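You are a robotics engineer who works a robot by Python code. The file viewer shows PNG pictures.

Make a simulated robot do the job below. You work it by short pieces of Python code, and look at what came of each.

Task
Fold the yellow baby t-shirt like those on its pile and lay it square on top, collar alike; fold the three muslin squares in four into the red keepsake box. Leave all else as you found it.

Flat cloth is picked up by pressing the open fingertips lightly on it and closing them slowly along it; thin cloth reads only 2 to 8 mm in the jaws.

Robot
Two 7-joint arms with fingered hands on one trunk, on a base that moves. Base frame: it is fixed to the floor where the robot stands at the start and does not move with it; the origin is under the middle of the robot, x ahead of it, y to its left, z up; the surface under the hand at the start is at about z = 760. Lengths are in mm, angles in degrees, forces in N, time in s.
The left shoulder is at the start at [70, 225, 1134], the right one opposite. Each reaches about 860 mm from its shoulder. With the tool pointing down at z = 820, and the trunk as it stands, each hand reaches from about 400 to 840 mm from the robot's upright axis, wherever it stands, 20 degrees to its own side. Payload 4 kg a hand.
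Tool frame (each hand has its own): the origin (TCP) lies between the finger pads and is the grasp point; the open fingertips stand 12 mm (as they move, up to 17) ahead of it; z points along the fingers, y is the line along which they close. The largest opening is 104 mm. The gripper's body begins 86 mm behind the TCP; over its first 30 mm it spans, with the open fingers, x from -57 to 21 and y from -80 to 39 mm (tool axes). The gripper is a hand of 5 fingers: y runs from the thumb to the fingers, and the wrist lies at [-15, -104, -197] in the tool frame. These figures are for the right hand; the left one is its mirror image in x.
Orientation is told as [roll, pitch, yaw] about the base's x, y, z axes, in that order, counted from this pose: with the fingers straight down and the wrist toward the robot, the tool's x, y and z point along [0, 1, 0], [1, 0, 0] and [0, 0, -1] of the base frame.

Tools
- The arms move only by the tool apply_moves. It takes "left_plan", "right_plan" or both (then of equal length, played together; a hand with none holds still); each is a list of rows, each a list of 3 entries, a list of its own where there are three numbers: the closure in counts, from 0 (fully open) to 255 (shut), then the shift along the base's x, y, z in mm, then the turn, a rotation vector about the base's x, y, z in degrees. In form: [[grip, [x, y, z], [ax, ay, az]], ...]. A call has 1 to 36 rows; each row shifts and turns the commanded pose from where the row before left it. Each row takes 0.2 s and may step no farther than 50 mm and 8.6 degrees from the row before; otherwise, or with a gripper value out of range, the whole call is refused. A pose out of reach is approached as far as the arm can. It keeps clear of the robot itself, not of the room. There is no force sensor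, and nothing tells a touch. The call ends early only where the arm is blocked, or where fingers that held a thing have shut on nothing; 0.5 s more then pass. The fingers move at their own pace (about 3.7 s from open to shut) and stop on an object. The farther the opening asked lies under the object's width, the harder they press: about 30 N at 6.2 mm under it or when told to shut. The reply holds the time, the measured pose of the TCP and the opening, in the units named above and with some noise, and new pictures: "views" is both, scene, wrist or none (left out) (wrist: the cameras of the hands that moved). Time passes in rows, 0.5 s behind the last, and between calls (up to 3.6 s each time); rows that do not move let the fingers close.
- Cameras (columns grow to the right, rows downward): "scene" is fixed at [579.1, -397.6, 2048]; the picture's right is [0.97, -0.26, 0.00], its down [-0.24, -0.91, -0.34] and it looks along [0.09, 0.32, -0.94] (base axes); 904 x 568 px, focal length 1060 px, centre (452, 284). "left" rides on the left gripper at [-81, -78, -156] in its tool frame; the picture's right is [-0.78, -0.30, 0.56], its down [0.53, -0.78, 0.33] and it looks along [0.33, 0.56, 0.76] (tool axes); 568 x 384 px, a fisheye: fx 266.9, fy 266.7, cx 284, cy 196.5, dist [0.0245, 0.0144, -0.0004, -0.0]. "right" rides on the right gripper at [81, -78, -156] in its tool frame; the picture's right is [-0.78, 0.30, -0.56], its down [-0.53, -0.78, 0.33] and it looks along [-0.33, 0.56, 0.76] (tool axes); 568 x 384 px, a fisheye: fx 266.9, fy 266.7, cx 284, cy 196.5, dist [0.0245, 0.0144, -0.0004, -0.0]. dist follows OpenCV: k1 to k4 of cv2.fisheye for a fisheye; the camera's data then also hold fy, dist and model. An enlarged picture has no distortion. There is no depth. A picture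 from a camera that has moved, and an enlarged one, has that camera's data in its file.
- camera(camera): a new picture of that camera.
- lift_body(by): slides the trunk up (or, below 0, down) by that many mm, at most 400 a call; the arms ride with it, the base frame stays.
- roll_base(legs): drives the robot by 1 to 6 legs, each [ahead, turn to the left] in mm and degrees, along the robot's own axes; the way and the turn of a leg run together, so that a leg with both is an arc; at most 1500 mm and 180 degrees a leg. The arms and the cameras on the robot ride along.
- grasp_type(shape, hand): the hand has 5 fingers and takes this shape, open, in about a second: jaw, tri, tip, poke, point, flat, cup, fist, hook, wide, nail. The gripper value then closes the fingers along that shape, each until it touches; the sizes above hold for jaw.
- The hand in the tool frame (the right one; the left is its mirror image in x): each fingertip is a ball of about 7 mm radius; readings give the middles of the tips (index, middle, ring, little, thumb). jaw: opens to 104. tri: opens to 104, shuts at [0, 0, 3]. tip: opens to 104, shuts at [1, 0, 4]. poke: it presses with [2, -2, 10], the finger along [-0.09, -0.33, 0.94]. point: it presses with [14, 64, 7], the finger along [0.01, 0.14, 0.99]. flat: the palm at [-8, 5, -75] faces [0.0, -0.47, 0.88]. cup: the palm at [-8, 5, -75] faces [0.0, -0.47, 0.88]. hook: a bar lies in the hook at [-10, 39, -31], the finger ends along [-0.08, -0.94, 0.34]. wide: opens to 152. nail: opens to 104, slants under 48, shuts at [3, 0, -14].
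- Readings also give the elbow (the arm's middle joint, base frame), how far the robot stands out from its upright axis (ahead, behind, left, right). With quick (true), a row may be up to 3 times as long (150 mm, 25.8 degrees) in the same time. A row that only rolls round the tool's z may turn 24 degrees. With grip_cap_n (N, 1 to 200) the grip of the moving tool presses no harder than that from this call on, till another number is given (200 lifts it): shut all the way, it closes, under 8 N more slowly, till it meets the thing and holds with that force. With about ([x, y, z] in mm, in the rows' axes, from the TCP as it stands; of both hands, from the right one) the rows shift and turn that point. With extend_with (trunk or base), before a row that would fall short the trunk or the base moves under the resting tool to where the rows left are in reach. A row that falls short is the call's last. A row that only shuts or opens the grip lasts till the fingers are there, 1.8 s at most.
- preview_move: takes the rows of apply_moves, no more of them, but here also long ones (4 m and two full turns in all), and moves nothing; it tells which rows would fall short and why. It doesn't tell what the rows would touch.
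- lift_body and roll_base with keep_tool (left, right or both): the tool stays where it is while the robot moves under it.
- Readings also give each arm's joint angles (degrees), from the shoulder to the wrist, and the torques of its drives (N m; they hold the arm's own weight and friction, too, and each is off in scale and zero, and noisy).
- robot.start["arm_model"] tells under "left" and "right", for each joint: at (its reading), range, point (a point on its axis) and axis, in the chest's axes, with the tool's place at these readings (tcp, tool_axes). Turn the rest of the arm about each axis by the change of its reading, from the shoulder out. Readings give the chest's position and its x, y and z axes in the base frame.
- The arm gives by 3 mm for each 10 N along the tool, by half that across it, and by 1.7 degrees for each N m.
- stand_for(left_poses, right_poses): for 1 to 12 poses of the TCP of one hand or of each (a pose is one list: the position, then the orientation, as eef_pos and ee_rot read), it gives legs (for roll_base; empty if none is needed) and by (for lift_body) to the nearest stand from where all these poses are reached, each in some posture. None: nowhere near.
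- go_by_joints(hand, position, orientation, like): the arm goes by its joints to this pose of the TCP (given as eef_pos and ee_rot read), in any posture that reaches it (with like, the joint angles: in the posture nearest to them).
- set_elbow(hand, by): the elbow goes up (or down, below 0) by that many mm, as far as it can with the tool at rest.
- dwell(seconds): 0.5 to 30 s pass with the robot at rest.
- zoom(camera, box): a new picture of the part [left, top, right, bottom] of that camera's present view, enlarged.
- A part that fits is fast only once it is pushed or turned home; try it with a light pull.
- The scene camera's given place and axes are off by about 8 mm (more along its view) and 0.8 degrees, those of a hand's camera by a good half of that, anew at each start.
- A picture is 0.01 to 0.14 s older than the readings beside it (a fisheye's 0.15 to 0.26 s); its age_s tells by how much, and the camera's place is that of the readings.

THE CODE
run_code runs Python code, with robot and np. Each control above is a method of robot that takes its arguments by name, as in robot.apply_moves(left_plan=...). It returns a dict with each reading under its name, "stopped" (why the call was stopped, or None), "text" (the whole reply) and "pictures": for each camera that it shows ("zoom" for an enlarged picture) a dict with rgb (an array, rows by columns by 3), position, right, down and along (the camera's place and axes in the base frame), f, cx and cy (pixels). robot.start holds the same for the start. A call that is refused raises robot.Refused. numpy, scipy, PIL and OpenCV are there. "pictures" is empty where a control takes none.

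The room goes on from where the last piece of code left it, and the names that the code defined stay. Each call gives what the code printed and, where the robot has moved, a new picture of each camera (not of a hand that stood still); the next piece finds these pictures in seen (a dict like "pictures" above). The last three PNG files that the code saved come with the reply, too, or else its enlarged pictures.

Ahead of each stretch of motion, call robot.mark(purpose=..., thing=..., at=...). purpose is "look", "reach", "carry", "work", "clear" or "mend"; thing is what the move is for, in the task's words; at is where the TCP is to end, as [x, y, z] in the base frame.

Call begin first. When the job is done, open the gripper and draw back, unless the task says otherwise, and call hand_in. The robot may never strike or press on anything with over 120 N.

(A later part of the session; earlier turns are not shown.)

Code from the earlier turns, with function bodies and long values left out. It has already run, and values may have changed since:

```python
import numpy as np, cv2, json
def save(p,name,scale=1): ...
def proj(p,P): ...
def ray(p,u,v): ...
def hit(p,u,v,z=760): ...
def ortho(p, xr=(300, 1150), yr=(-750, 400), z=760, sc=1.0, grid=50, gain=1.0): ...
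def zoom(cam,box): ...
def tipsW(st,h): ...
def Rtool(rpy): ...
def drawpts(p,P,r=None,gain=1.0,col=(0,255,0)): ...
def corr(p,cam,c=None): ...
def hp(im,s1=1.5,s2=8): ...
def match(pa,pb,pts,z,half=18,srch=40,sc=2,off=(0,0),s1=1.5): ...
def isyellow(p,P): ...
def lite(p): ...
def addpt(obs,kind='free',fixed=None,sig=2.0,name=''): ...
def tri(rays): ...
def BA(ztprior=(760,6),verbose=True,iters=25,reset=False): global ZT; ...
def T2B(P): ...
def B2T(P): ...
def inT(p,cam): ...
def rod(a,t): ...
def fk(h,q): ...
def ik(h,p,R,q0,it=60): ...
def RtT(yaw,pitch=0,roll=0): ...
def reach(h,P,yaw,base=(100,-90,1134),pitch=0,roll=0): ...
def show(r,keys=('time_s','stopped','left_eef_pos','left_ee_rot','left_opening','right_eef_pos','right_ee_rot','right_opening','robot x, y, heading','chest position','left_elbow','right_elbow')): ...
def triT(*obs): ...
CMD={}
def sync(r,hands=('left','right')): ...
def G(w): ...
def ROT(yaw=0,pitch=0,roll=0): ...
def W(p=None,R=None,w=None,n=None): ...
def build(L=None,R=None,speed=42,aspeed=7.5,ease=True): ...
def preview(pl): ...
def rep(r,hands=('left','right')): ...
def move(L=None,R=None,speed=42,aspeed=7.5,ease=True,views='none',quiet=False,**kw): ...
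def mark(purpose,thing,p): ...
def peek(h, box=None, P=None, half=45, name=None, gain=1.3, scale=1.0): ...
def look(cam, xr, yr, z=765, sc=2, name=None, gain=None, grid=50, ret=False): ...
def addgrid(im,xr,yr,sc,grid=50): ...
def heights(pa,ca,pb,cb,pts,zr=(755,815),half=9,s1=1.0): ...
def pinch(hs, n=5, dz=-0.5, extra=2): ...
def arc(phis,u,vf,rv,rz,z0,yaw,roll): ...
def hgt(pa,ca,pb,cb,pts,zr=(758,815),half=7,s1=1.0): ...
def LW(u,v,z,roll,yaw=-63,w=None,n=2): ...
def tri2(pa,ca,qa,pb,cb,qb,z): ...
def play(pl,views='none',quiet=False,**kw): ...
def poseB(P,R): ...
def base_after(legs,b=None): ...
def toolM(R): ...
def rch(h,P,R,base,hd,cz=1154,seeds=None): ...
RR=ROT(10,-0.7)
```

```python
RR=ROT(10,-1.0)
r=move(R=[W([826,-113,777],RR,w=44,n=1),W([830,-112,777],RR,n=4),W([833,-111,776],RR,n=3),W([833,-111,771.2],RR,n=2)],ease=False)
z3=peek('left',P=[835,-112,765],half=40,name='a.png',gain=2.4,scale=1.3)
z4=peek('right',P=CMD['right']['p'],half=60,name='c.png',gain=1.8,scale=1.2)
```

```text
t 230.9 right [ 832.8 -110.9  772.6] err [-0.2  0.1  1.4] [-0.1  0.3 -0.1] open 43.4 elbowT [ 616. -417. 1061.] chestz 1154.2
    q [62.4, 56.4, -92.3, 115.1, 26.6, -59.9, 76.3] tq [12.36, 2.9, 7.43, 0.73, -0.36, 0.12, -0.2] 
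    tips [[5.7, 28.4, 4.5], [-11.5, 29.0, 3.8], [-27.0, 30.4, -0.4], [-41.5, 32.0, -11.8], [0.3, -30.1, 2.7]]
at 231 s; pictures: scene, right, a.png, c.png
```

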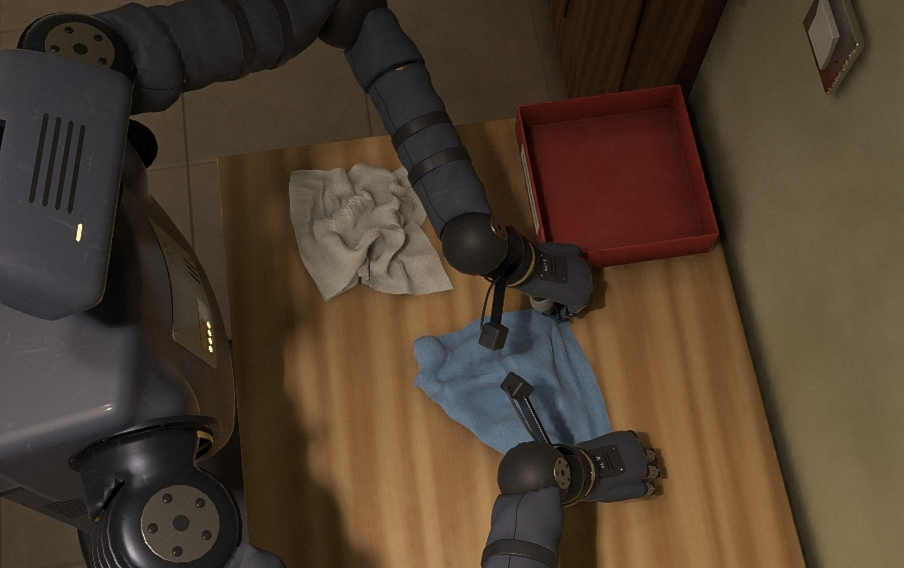

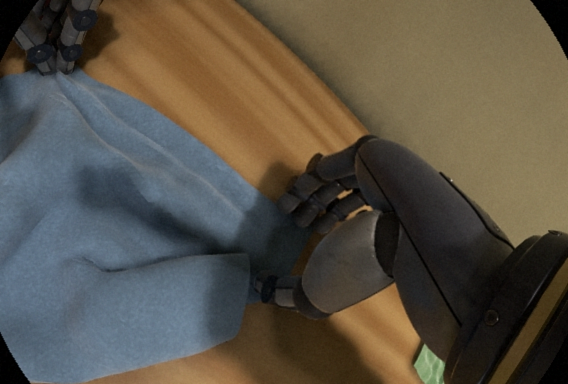

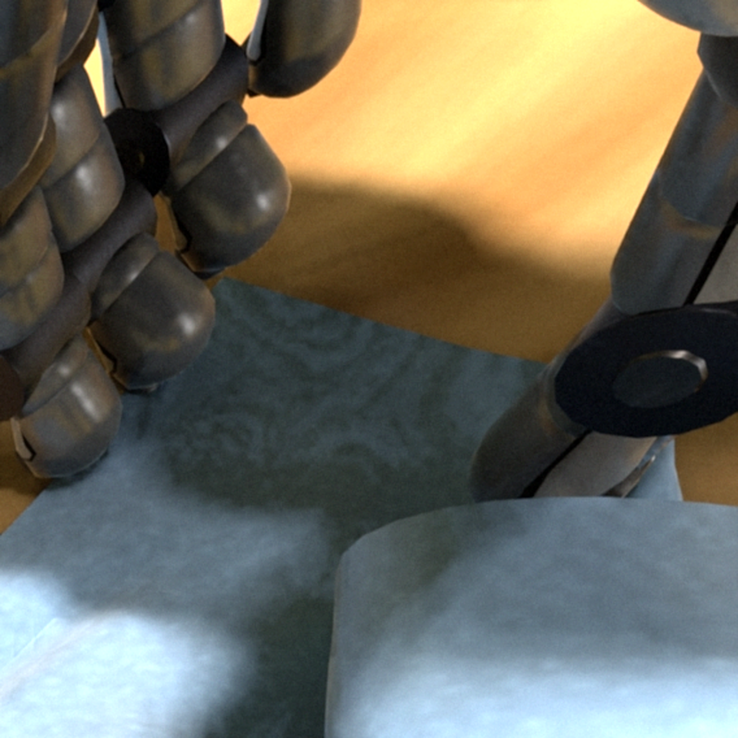

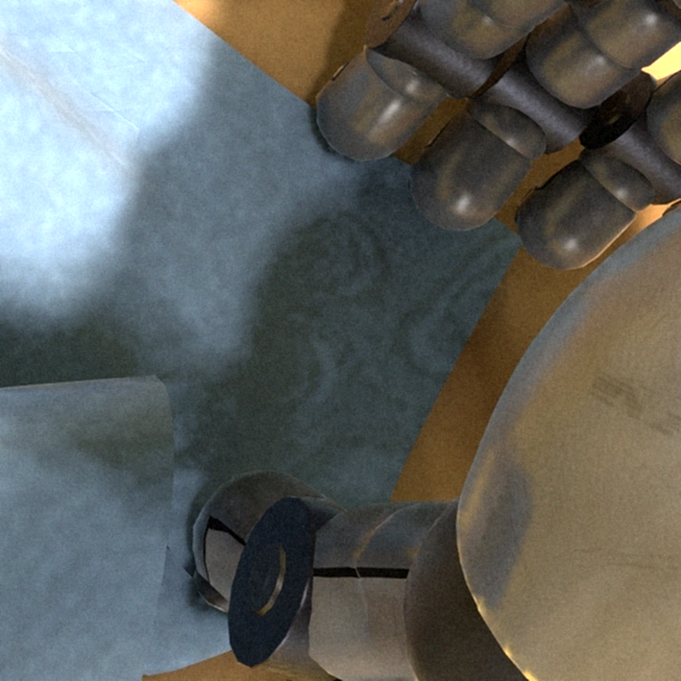

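```python
RR=ROT(10,0.2)
r=move(R=[W([833,-111,769.8],RR,w=38,n=3)],ease=False)
for i in range(3):
    q=robot.camera(camera='right')
z3=peek('left',P=[835,-112,765],half=40,name='a.png',gain=2.4,scale=1.3)
z4=peek('right',P=CMD['right']['p'],half=60,name='c.png',gain=1.8,scale=1.2)
```

```text
STOPPED stopped in row 3 (right hand): the held thing left the tool; the commanded pose is now the measured one
time_s: 232.3
left_eef_pos: [822.1, -5.3, 773.6]
left_ee_rot: [0.1, -0.9, -14.6]
left_opening: 0.0
left_shape: jaw
left_fingertips: [[-7.3, 3.8, 3.7], [13.2, -0.2, 2.4], [27.8, 0.0, 0.6], [41.1, 2.0, -12.0], [-0.1, -4.8, 3.0]]
left_joint angles: [65.3, 21.6, -94.0, 100.5, 27.9, -68.6, 75.1]
left_joint torques: [15.08, -1.15, 5.5, 2.09, -0.45, 0.21, 0.16]
left_elbow: [651.0, 334.0, 1022.0]
right_eef_pos: [816.0, -206.3, 772.6]
right_ee_rot: [0.1, -0.1, 3.2]
right_opening: 39.3
right_shape: jaw
right_fingertips: [[6.4, 28.0, 4.3], [-10.6, 26.9, 4.3], [-26.7, 25.8, -0.5], [-41.6, 27.9, -11.8], [0.1, -28.4, 3.3]]
right_joint angles: [62.7, 56.2, -92.2, 114.6, 27.8, -59.8, 75.7]
right_joint torques: [11.79, 2.81, 7.08, 0.79, -0.62, 0.11, -0.14]
right_elbow: [565.0, -485.0, 1062.0]
right joints allow a turn about the tool's z of: [120.0, -40.0]
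trunk travel left (down, up): [-649.0, 291.0]
robot x, y, heading: [307.6, -2.7, 1.6]
stands out: [570.0, 270.0, 390.0, 560.0]
chest position: [304.5, -3.8, 1154.1]
chest axes: [[0.9996, 0.027, 0.0001], [-0.027, 0.9996, 0.0], [-0.0001, 0.0, 1.0]]
stopped in row 3 (right hand): the held thing left the tool; the commanded pose is now the measured one
t 232.3 right [ 834.4 -110.4  772.6] err [0. 0. 0.] [0. 0. 0.] open 39.3 elbowT [ 617. -416. 1062.] chestz 1154.1
    q [62.7, 56.2, -92.2, 114.6, 27.8, -59.8, 75.7] tq [11.79, 2.81, 7.08, 0.79, -0.62, 0.11, -0.14] 
    tips [[6.4, 28.0, 4.3], [-10.6, 26.9, 4.3], [-26.7, 25.8, -0.5], [-41.6, 27.9, -11.8], [0.1, -28.4, 3.3]]
at 232 s; pictures: scene, right, a.png, c.png
```

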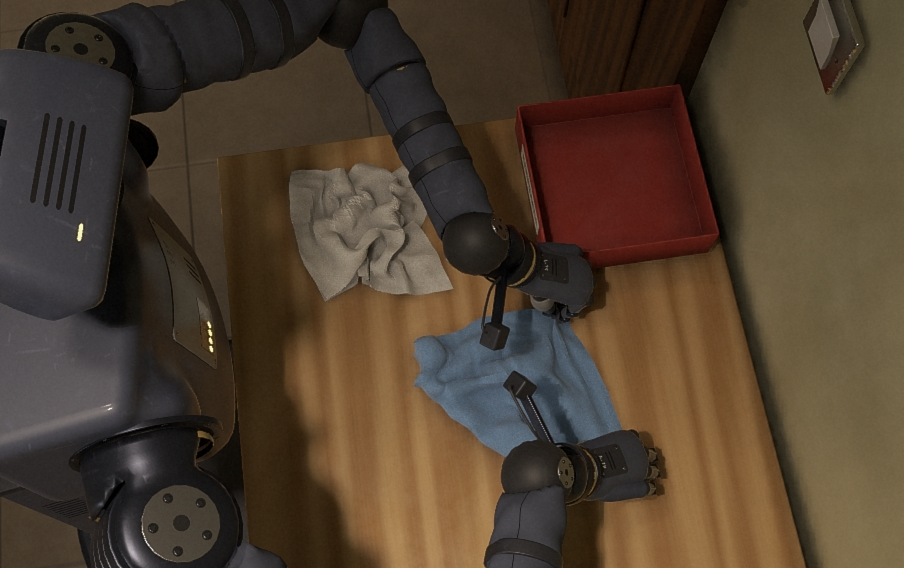

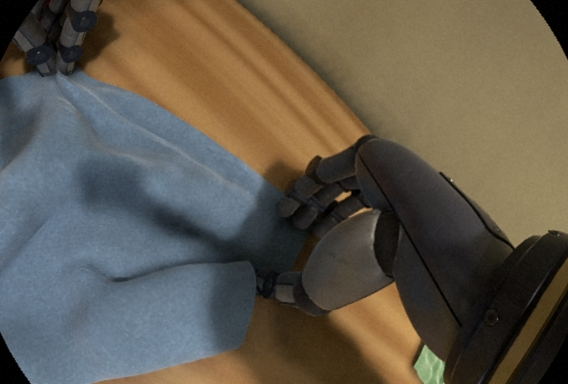

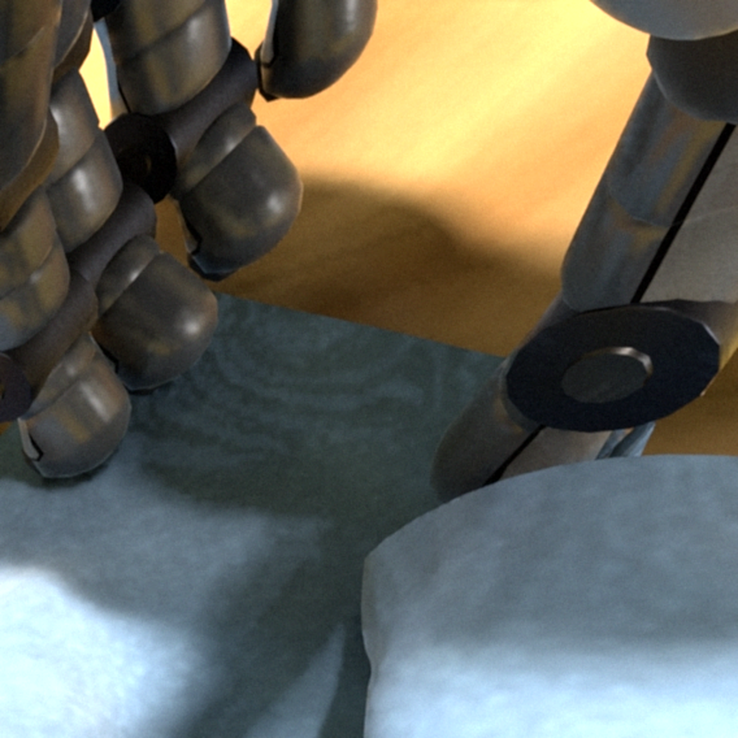

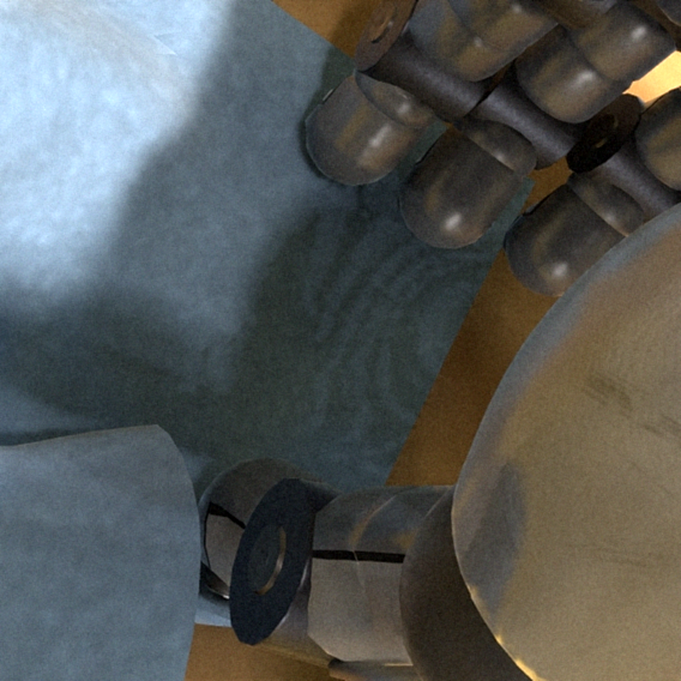

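```python
RR=ROT(10,0.6)
p=CMD['right']['p'].copy()
r=move(R=[W([p[0],p[1],770.2],RR,n=2)],ease=False)
r=pinch({'right':-0.5},n=7,dz=0)
z3=peek('left',P=[835,-112,765],half=40,name='a.png',gain=2.4,scale=1.3)
z4=peek('right',P=CMD['right']['p'],half=60,name='c.png',gain=1.8,scale=1.2)
```

```text
t 232.9 right [ 835.  -110.   772.5] err [0.6 0.4 2.3] [ 0.4 -0.3 -0.1] open 38.0 elbowT [ 618. -416. 1062.] chestz 1154.3
    q [62.7, 56.1, -92.1, 114.3, 28.4, -59.6, 75.3] tq [9.81, 3.14, 5.81, 0.53, -0.07, 0.07, -0.16] 
    tips [[5.9, 26.2, 4.4], [-10.4, 25.0, 4.4], [-26.7, 25.8, -0.5], [-41.6, 27.9, -11.8], [0.1, -28.4, 3.3]]
t 234.8 right [ 825.1 -110.9  772.8] err [1.  1.3 2.6] [ 0.4 -0.3 -0.1] open 0.0 elbowT [ 614. -420. 1061.] chestz 1154.2
    q [62.0, 57.0, -92.0, 116.2, 27.3, -60.3, 76.3] tq [8.44, 3.3, 4.45, 0.82, 0.15, -0.13, -0.14] 
    tips [[6.0, 5.7, 4.0], [-10.5, 1.6, 5.1], [-26.6, 5.1, -0.6], [-43.6, 3.1, -12.4], [-0.6, -12.2, 4.1]]
at 235 s; pictures: scene, right, a.png, c.png
```

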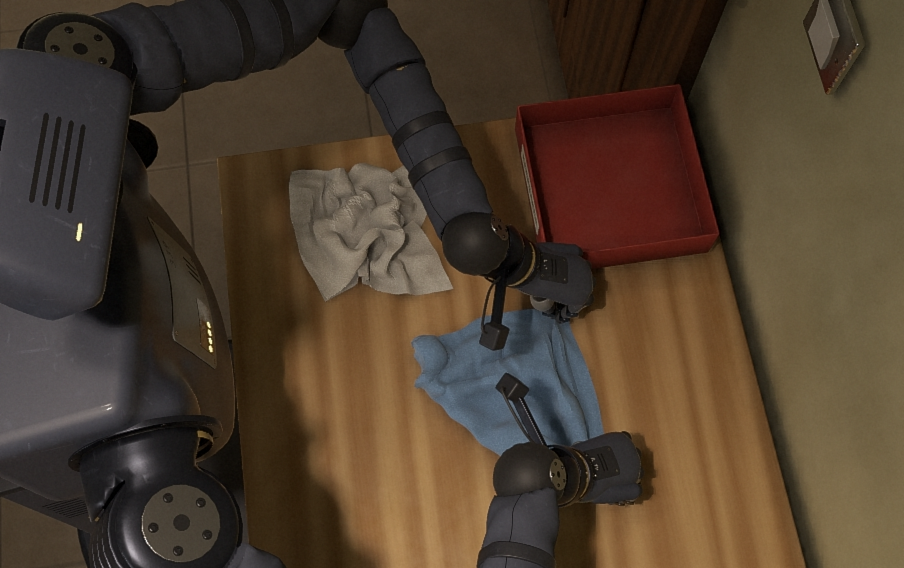

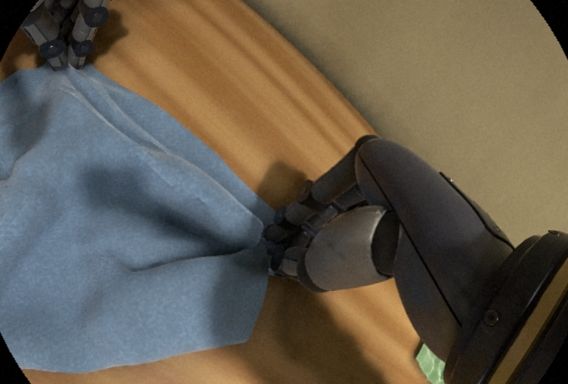

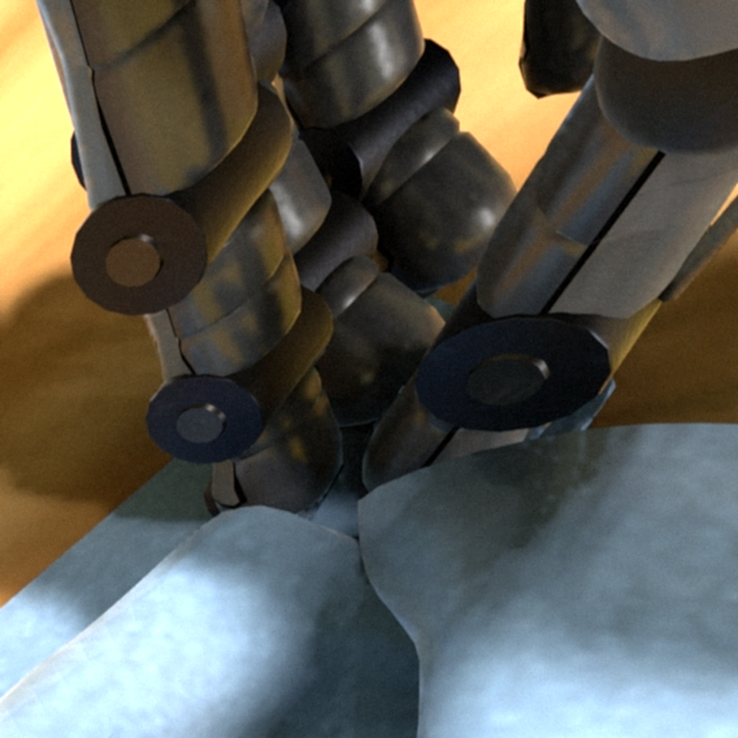

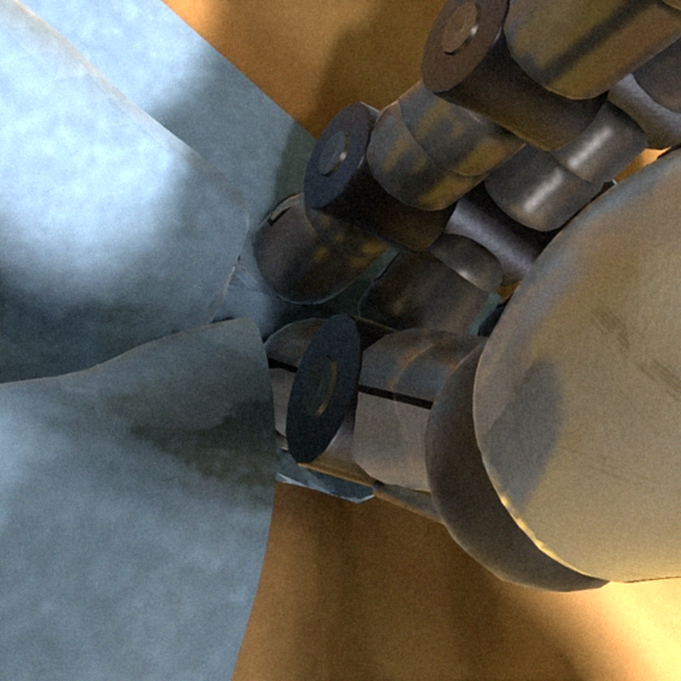

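```python
r=move(R=[W([849,-107,771],ROT(10,0.6),w=36,n=7),W([849,-107,768.8],ROT(10,0.05),n=2)],ease=False)
z3=peek('left',P=[845,-108,765],half=40,name='a.png',gain=2.4,scale=1.3)
z4=peek('right',P=CMD['right']['p'],half=60,name='c.png',gain=1.8,scale=1.2)
```

```text
t 237.1 right [ 848.7 -106.7  770.8] err [-0.3  0.3  2. ] [ 0.2 -0.5 -0. ] open 20.2 elbowT [ 623. -410. 1058.] chestz 1154.3
    q [62.5, 54.6, -91.2, 111.6, 28.5, -58.8, 74.3] tq [10.87, 3.39, 5.63, 0.65, 0.25, -0.1, -0.22] 
    tips [[6.1, 16.4, 2.1], [-10.9, 17.3, 2.9], [-26.3, 14.6, -0.6], [-42.9, 18.6, -12.0], [0.7, -6.6, 1.1]]
at 237 s; pictures: scene, right, a.png, c.png
```

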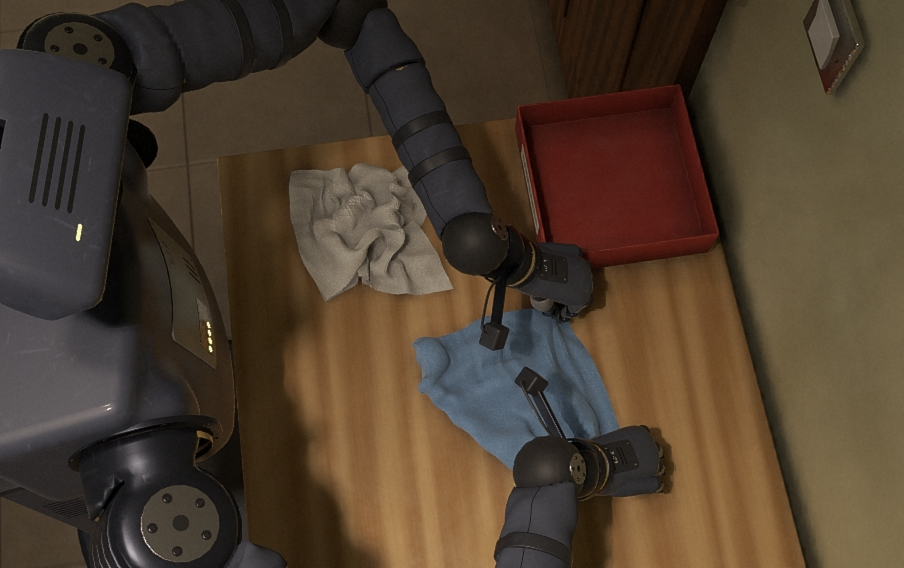

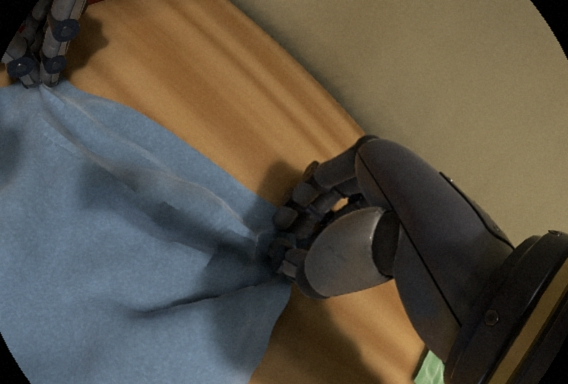

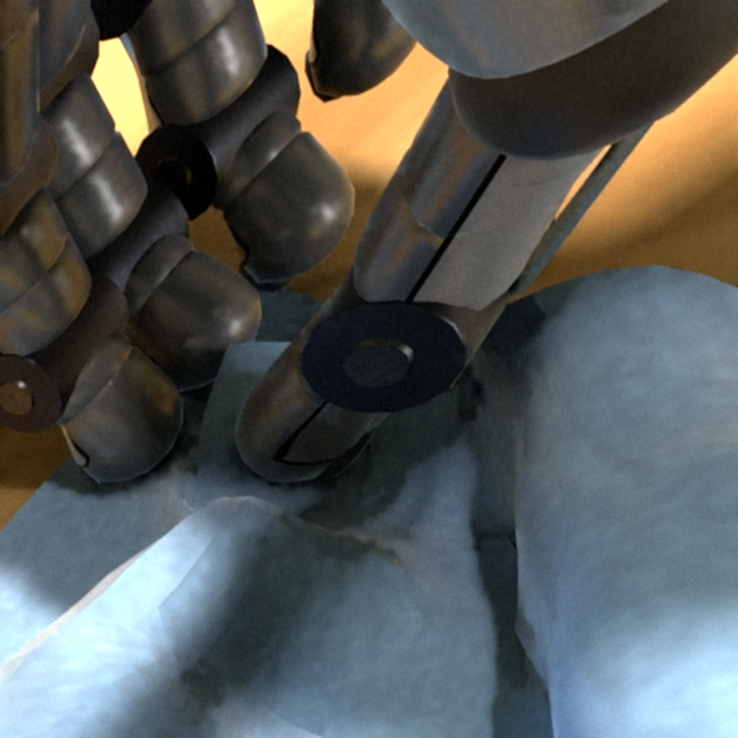

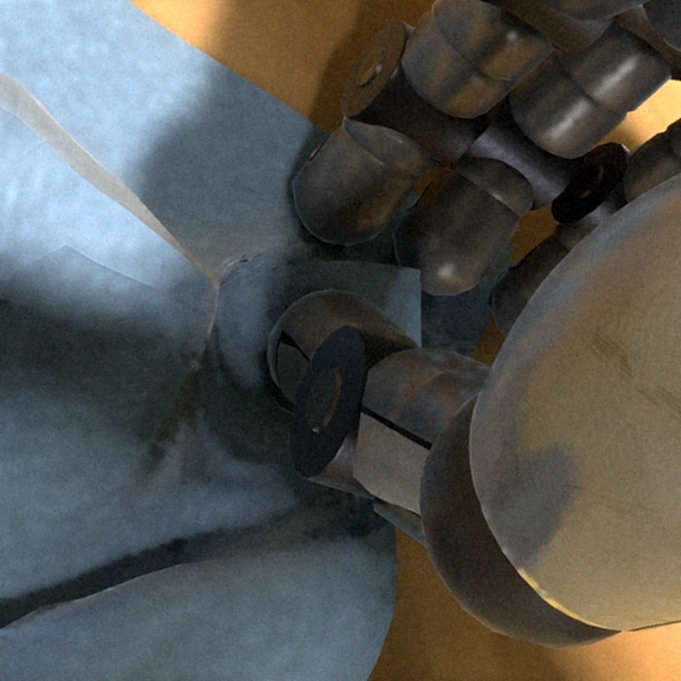

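```python
r=move(R=[W([847,-108,785],ROT(10,0),w=40,n=2),W([843,-112,805],n=3),W(n=1)])
zr=look('right',(760,900),(-170,-30),z=763,sc=6,name='a.png',grid=10,gain=1.6)
zl=look('left',(760,900),(-170,-30),z=763,sc=6,name='b.png',grid=10,gain=2.2)
z3=peek('left',P=[835,-108,765],half=45,name='c.png',gain=2.4,scale=1.3)
```

```text
t 239.1 right [ 842.7 -112.4  803.3] err [-0.3 -0.4 -1.7] [ 0.1 -0.2 -0. ] open 39.6 elbowT [ 617. -420. 1072.] chestz 1154.2
    q [65.0, 57.4, -89.4, 116.1, 32.7, -61.9, 72.1] tq [12.44, 2.34, 8.81, 0.78, -0.77, 0.31, -0.17] 
    tips [[5.9, 26.7, 4.9], [-11.1, 26.4, 4.1], [-27.3, 28.2, 0.7], [-41.5, 28.8, -12.3], [0.7, -28.1, 3.0]]
at 239 s; pictures: scene, right, a.png, b.png, c.png
```

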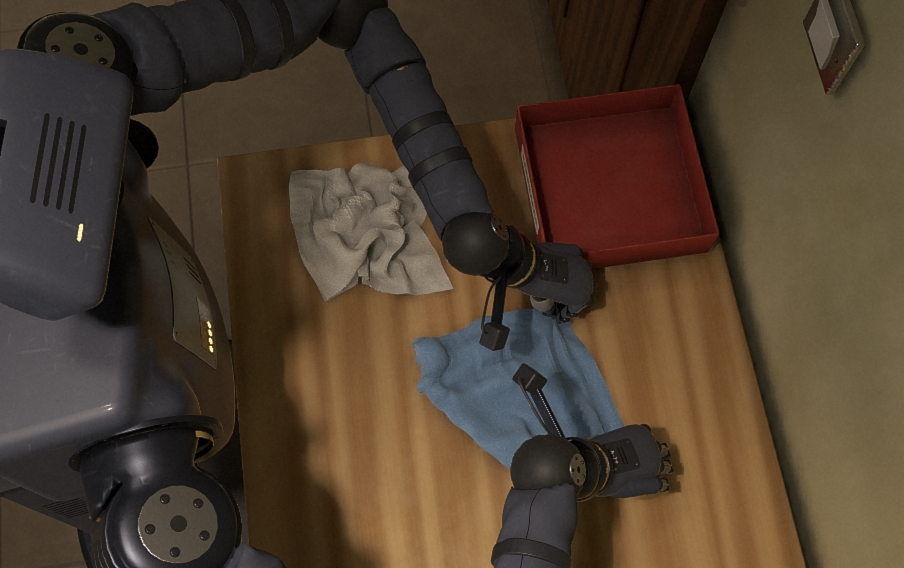

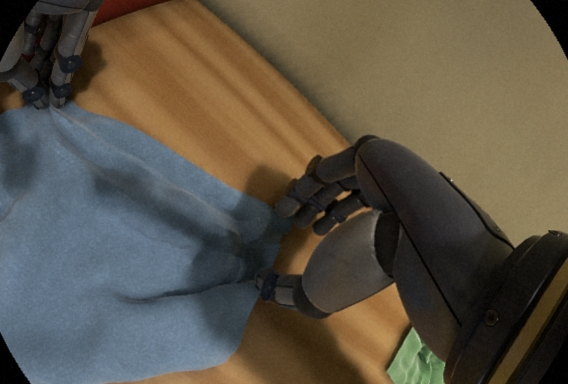

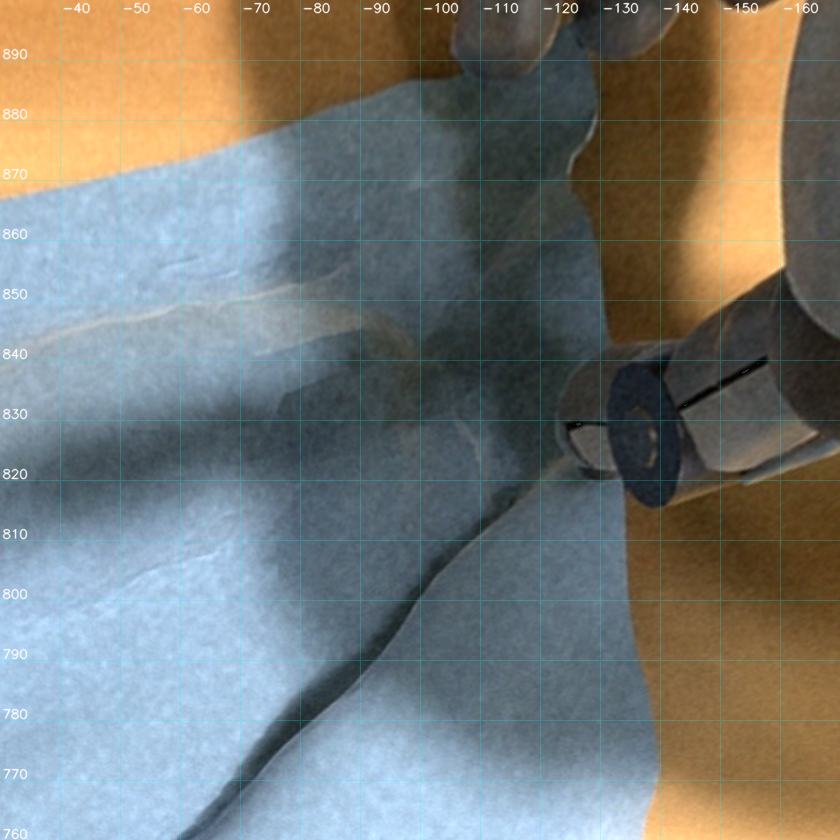

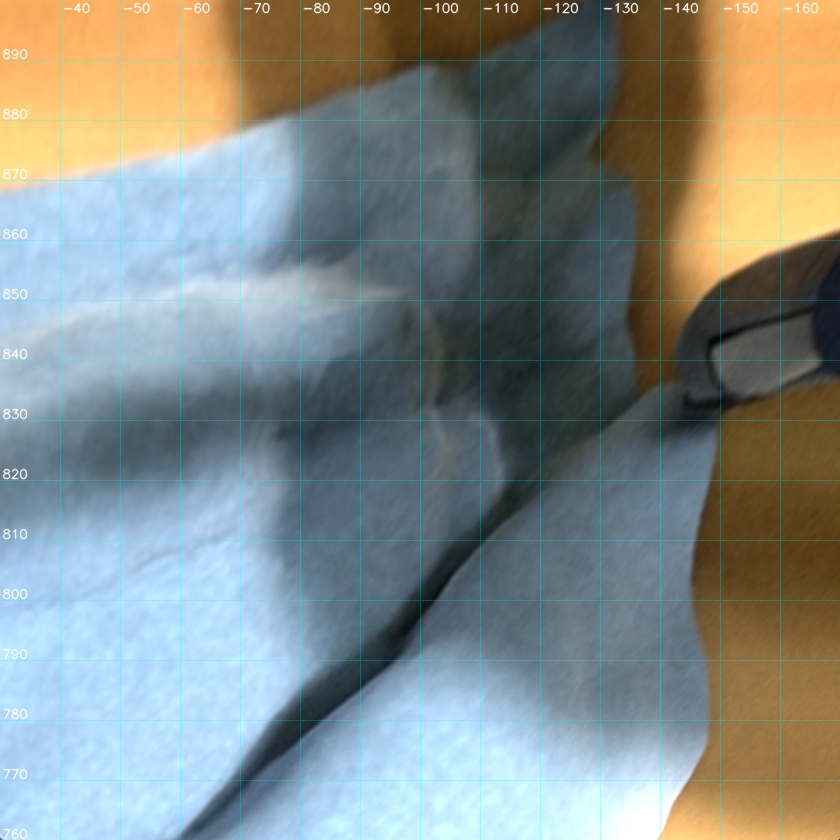

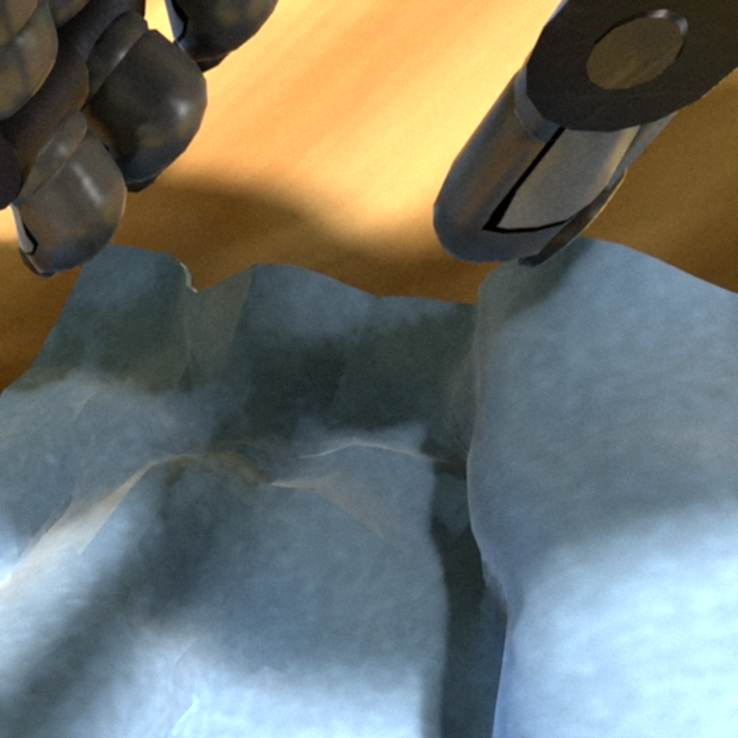

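```python
CMD['right']['p']=CMD['right']['p']+[-0.4,-0.4,-1.4]; CMD['right']['R']=ROT(0,-0.25,0.1)*CMD['right']['R']
RR=ROT(8,0.0)
r=move(R=[W([857,-109,785],RR,w=36,n=2),W([857,-109,770.3],RR,n=3)])
z3=peek('left',P=[855,-108,765],half=40,name='a.png',gain=2.4,scale=1.2)
r=pinch({'right':-0.3},n=7,dz=0)
z3=peek('left',P=[850,-108,765],half=40,name='b.png',gain=2.4,scale=1.2)
z4=peek('right',P=CMD['right']['p'],half=60,name='c.png',gain=1.8,scale=1.2)
```

```text
t 240.4 right [ 858.  -108.2  772.2] err [1.  0.8 1.9] [0.3 0.2 0.1] open 36.1 elbowT [ 628. -406. 1060.] chestz 1155.0
    q [63.6, 53.6, -91.4, 109.6, 30.4, -59.2, 74.5] tq [12.15, 2.39, 7.03, 0.41, -0.09, 0.17, -0.22] 
    tips [[5.8, 24.7, 3.9], [-11.1, 24.4, 3.5], [-26.6, 25.7, 0.1], [-42.6, 28.7, -12.2], [-0.2, -26.4, 3.4]]
t 244.1 right [ 853.9 -108.1  773.6] err [2.5 1.6 3.3] [-0.1 -0.1  0.2] open 0.0 elbowT [ 626. -407. 1060.] chestz 1154.9
    q [63.3, 54.0, -91.3, 110.9, 29.3, -60.0, 75.1] tq [9.0, 3.42, 5.15, 0.9, 0.33, -0.23, -0.11] 
    tips [[6.6, 6.5, 5.1], [-11.5, 2.9, 4.8], [-26.6, 0.5, 0.4], [-41.6, 2.3, -11.5], [-2.1, -5.8, 2.7]]
at 244 s; pictures: scene, right, a.png, b.png, c.png
```

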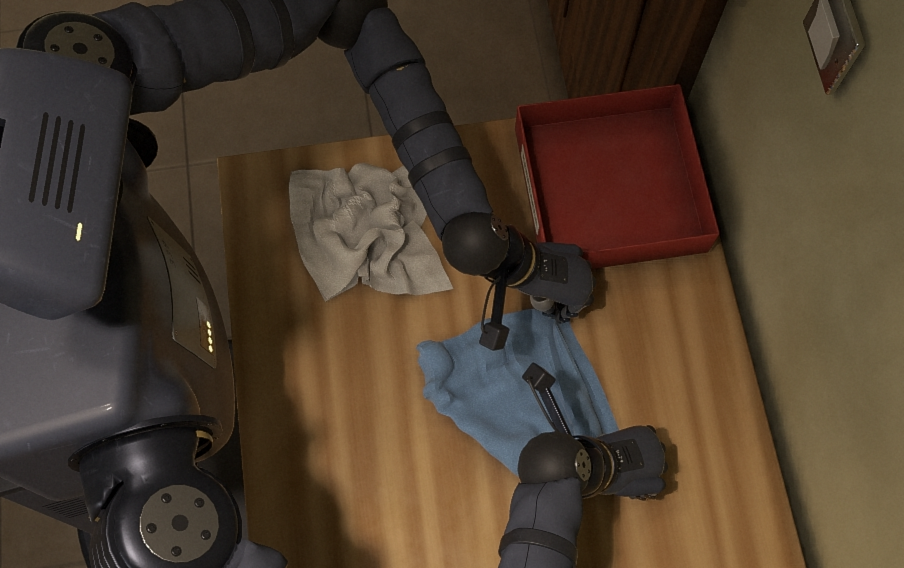

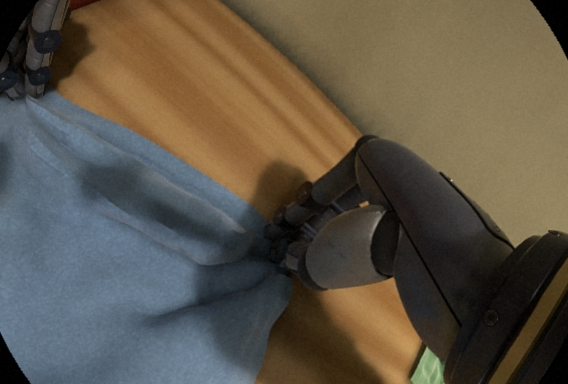

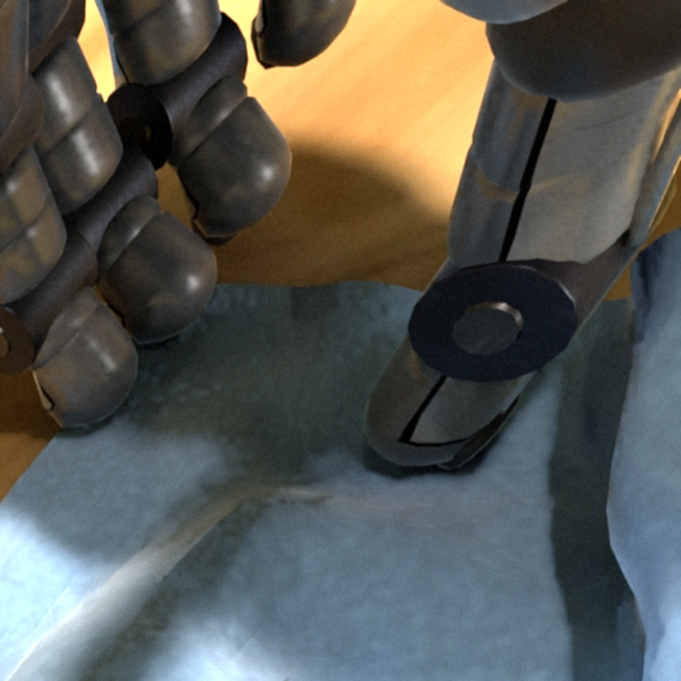

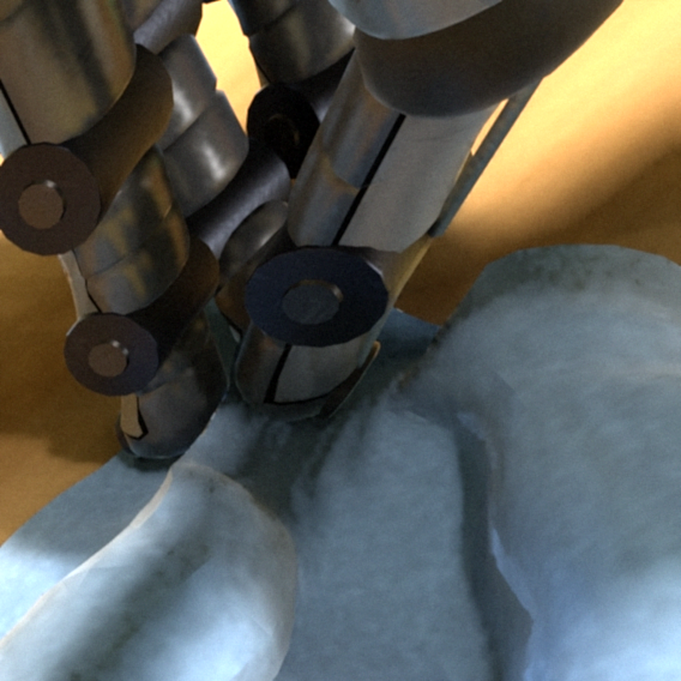

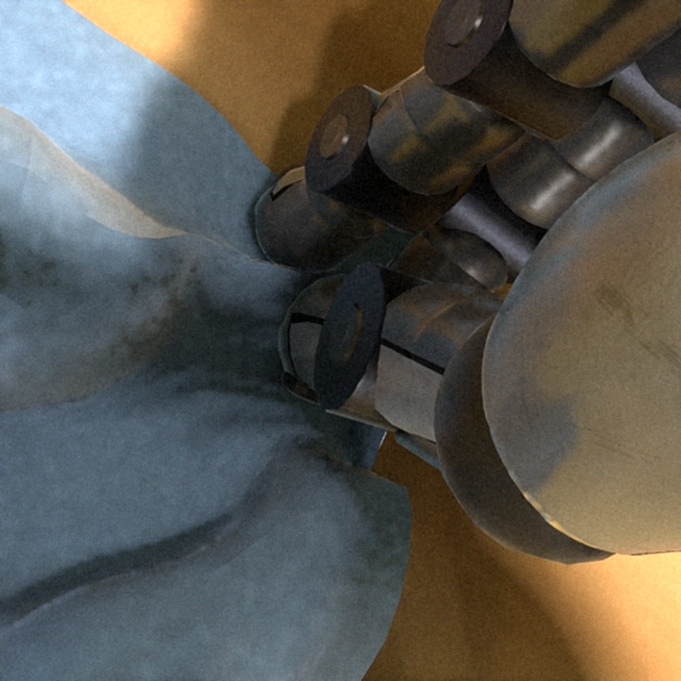

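```python
mark('work','blue muslin square: lift it by two corners to hang',[900,50,1030])
pL=CMD['left']['p'].copy(); pR=CMD['right']['p'].copy(); print(pL,pR,np.linalg.norm(pL-pR))
RL=ROT(-8); RR=ROT(8)
r=move(L=[W(pL+[0,-1,14],n=2),W([822,80,850],RL,n=3),W(n=1)],R=[W(pR+[0,0,14],n=2),W([842,-117,850],RR,n=3),W(n=1)])
```

```text
[815.55417096  90.17076971 771.5       ] [ 851.38518005 -109.78911148  770.3       ] 203.14835785019469
t 245.6 left [823.1  80.  851.2] err [ 1.1 -0.   1.2] [ 0.1 -0.1  0.1] open 0.0 elbowT [ 624.  404. 1060.] chestz 1155.1
    q [72.4, 20.7, -89.0, 104.2, 37.7, -75.8, 72.2] tq [15.75, -1.1, 6.41, 1.43, -0.42, 0.31, 0.09] 
    tips [[-6.8, 3.6, 4.9], [13.2, -0.2, 2.4], [27.8, 0.0, 0.6], [41.1, 2.0, -12.0], [-0.1, -4.8, 3.0]]
t 245.6 right [ 842.4 -116.5  850. ] err [ 0.4  0.5 -0. ] [-0.1  0.2  0.2] open 0.0 elbowT [ 617. -426. 1092.] chestz 1155.1
    q [69.8, 59.2, -86.8, 119.9, 39.1, -67.6, 70.7] tq [13.46, 1.93, 9.28, 0.77, -0.71, 0.23, -0.2] 
    tips [[6.6, 6.5, 5.1], [-11.5, 2.9, 4.8], [-26.6, 0.5, 0.4], [-41.6, 2.3, -11.5], [-2.1, -5.8, 2.7]]
at 246 s; pictures: scene, right, left
```

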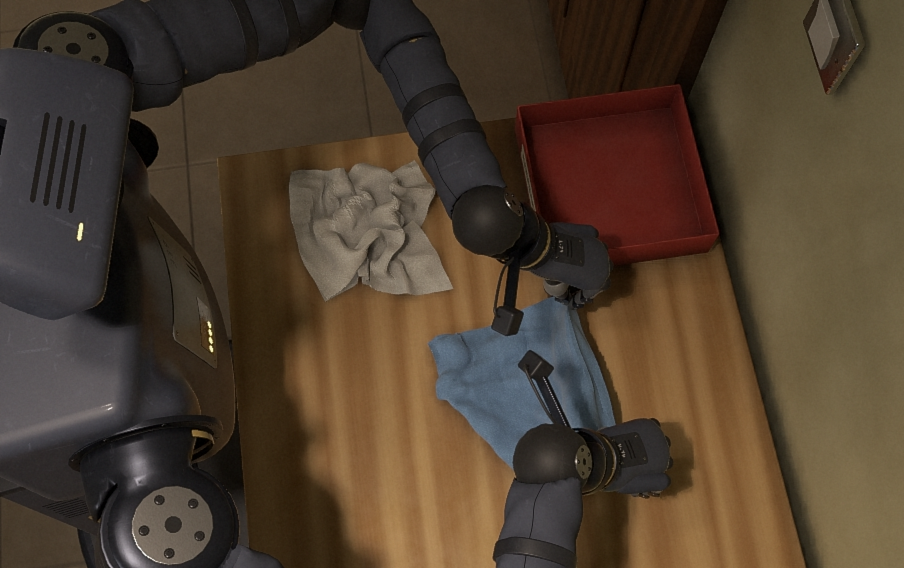

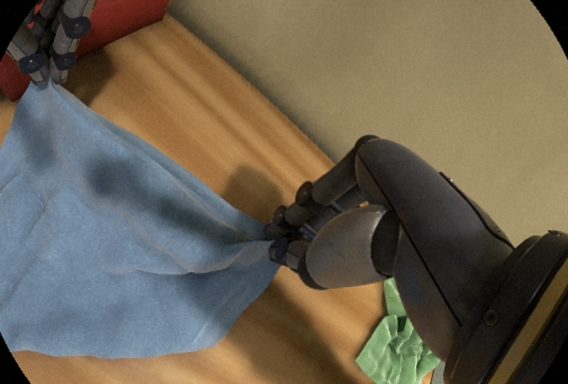

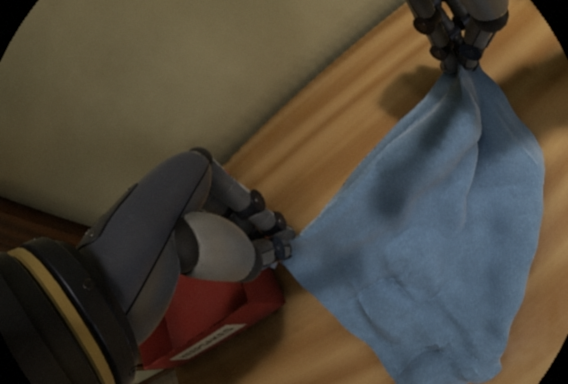

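```python
r=move(L=[W([880,58,945],n=3),W([935,45,1005],n=3),W(n=2)],R=[W([888,-141,945],n=3),W([935,-155,1005],n=3),W(n=2)])
z=zoom('scene',[520,260,900,568]); save(np.clip(z['rgb']*1.5,0,255),'a.png',1.2)
for c,n in (('left','b.png'),('right','c.png')): save(np.clip(robot.camera(camera=c)['pictures'][c]['rgb']*1.5,0,255),n,2)
```

```text
t 247.3 left [ 936.6   44.5 1006.5] err [ 1.6 -0.5  1.5] [ 0.1 -0.   0. ] open 0.0 elbowT [ 665.  327. 1148.] chestz 1153.6
    q [88.4, 6.2, -78.4, 74.9, 56.3, -77.5, 52.4] tq [19.11, -0.1, 6.12, 0.79, -0.48, 0.54, 0.19] 
    tips [[-6.8, 3.6, 4.9], [13.2, -0.2, 2.4], [27.8, 0.0, 0.6], [41.1, 2.0, -12.0], [-0.1, -4.8, 3.0]]
t 247.3 right [ 936.  -154.4 1004.5] err [ 1.   0.6 -0.5] [-0.1  0.3  0.2] open 0.0 elbowT [ 636. -416. 1149.] chestz 1153.6
    q [87.5, 56.9, -78.1, 102.1, 64.5, -73.9, 46.6] tq [15.64, 1.41, 10.06, -0.27, -0.74, 0.49, -0.1] 
    tips [[6.6, 6.5, 5.1], [-11.5, 2.9, 4.8], [-26.6, 0.5, 0.4], [-41.6, 2.3, -11.5], [-2.1, -5.8, 2.7]]
at 248 s; pictures: scene, right, left, a.png, b.png, c.png
```

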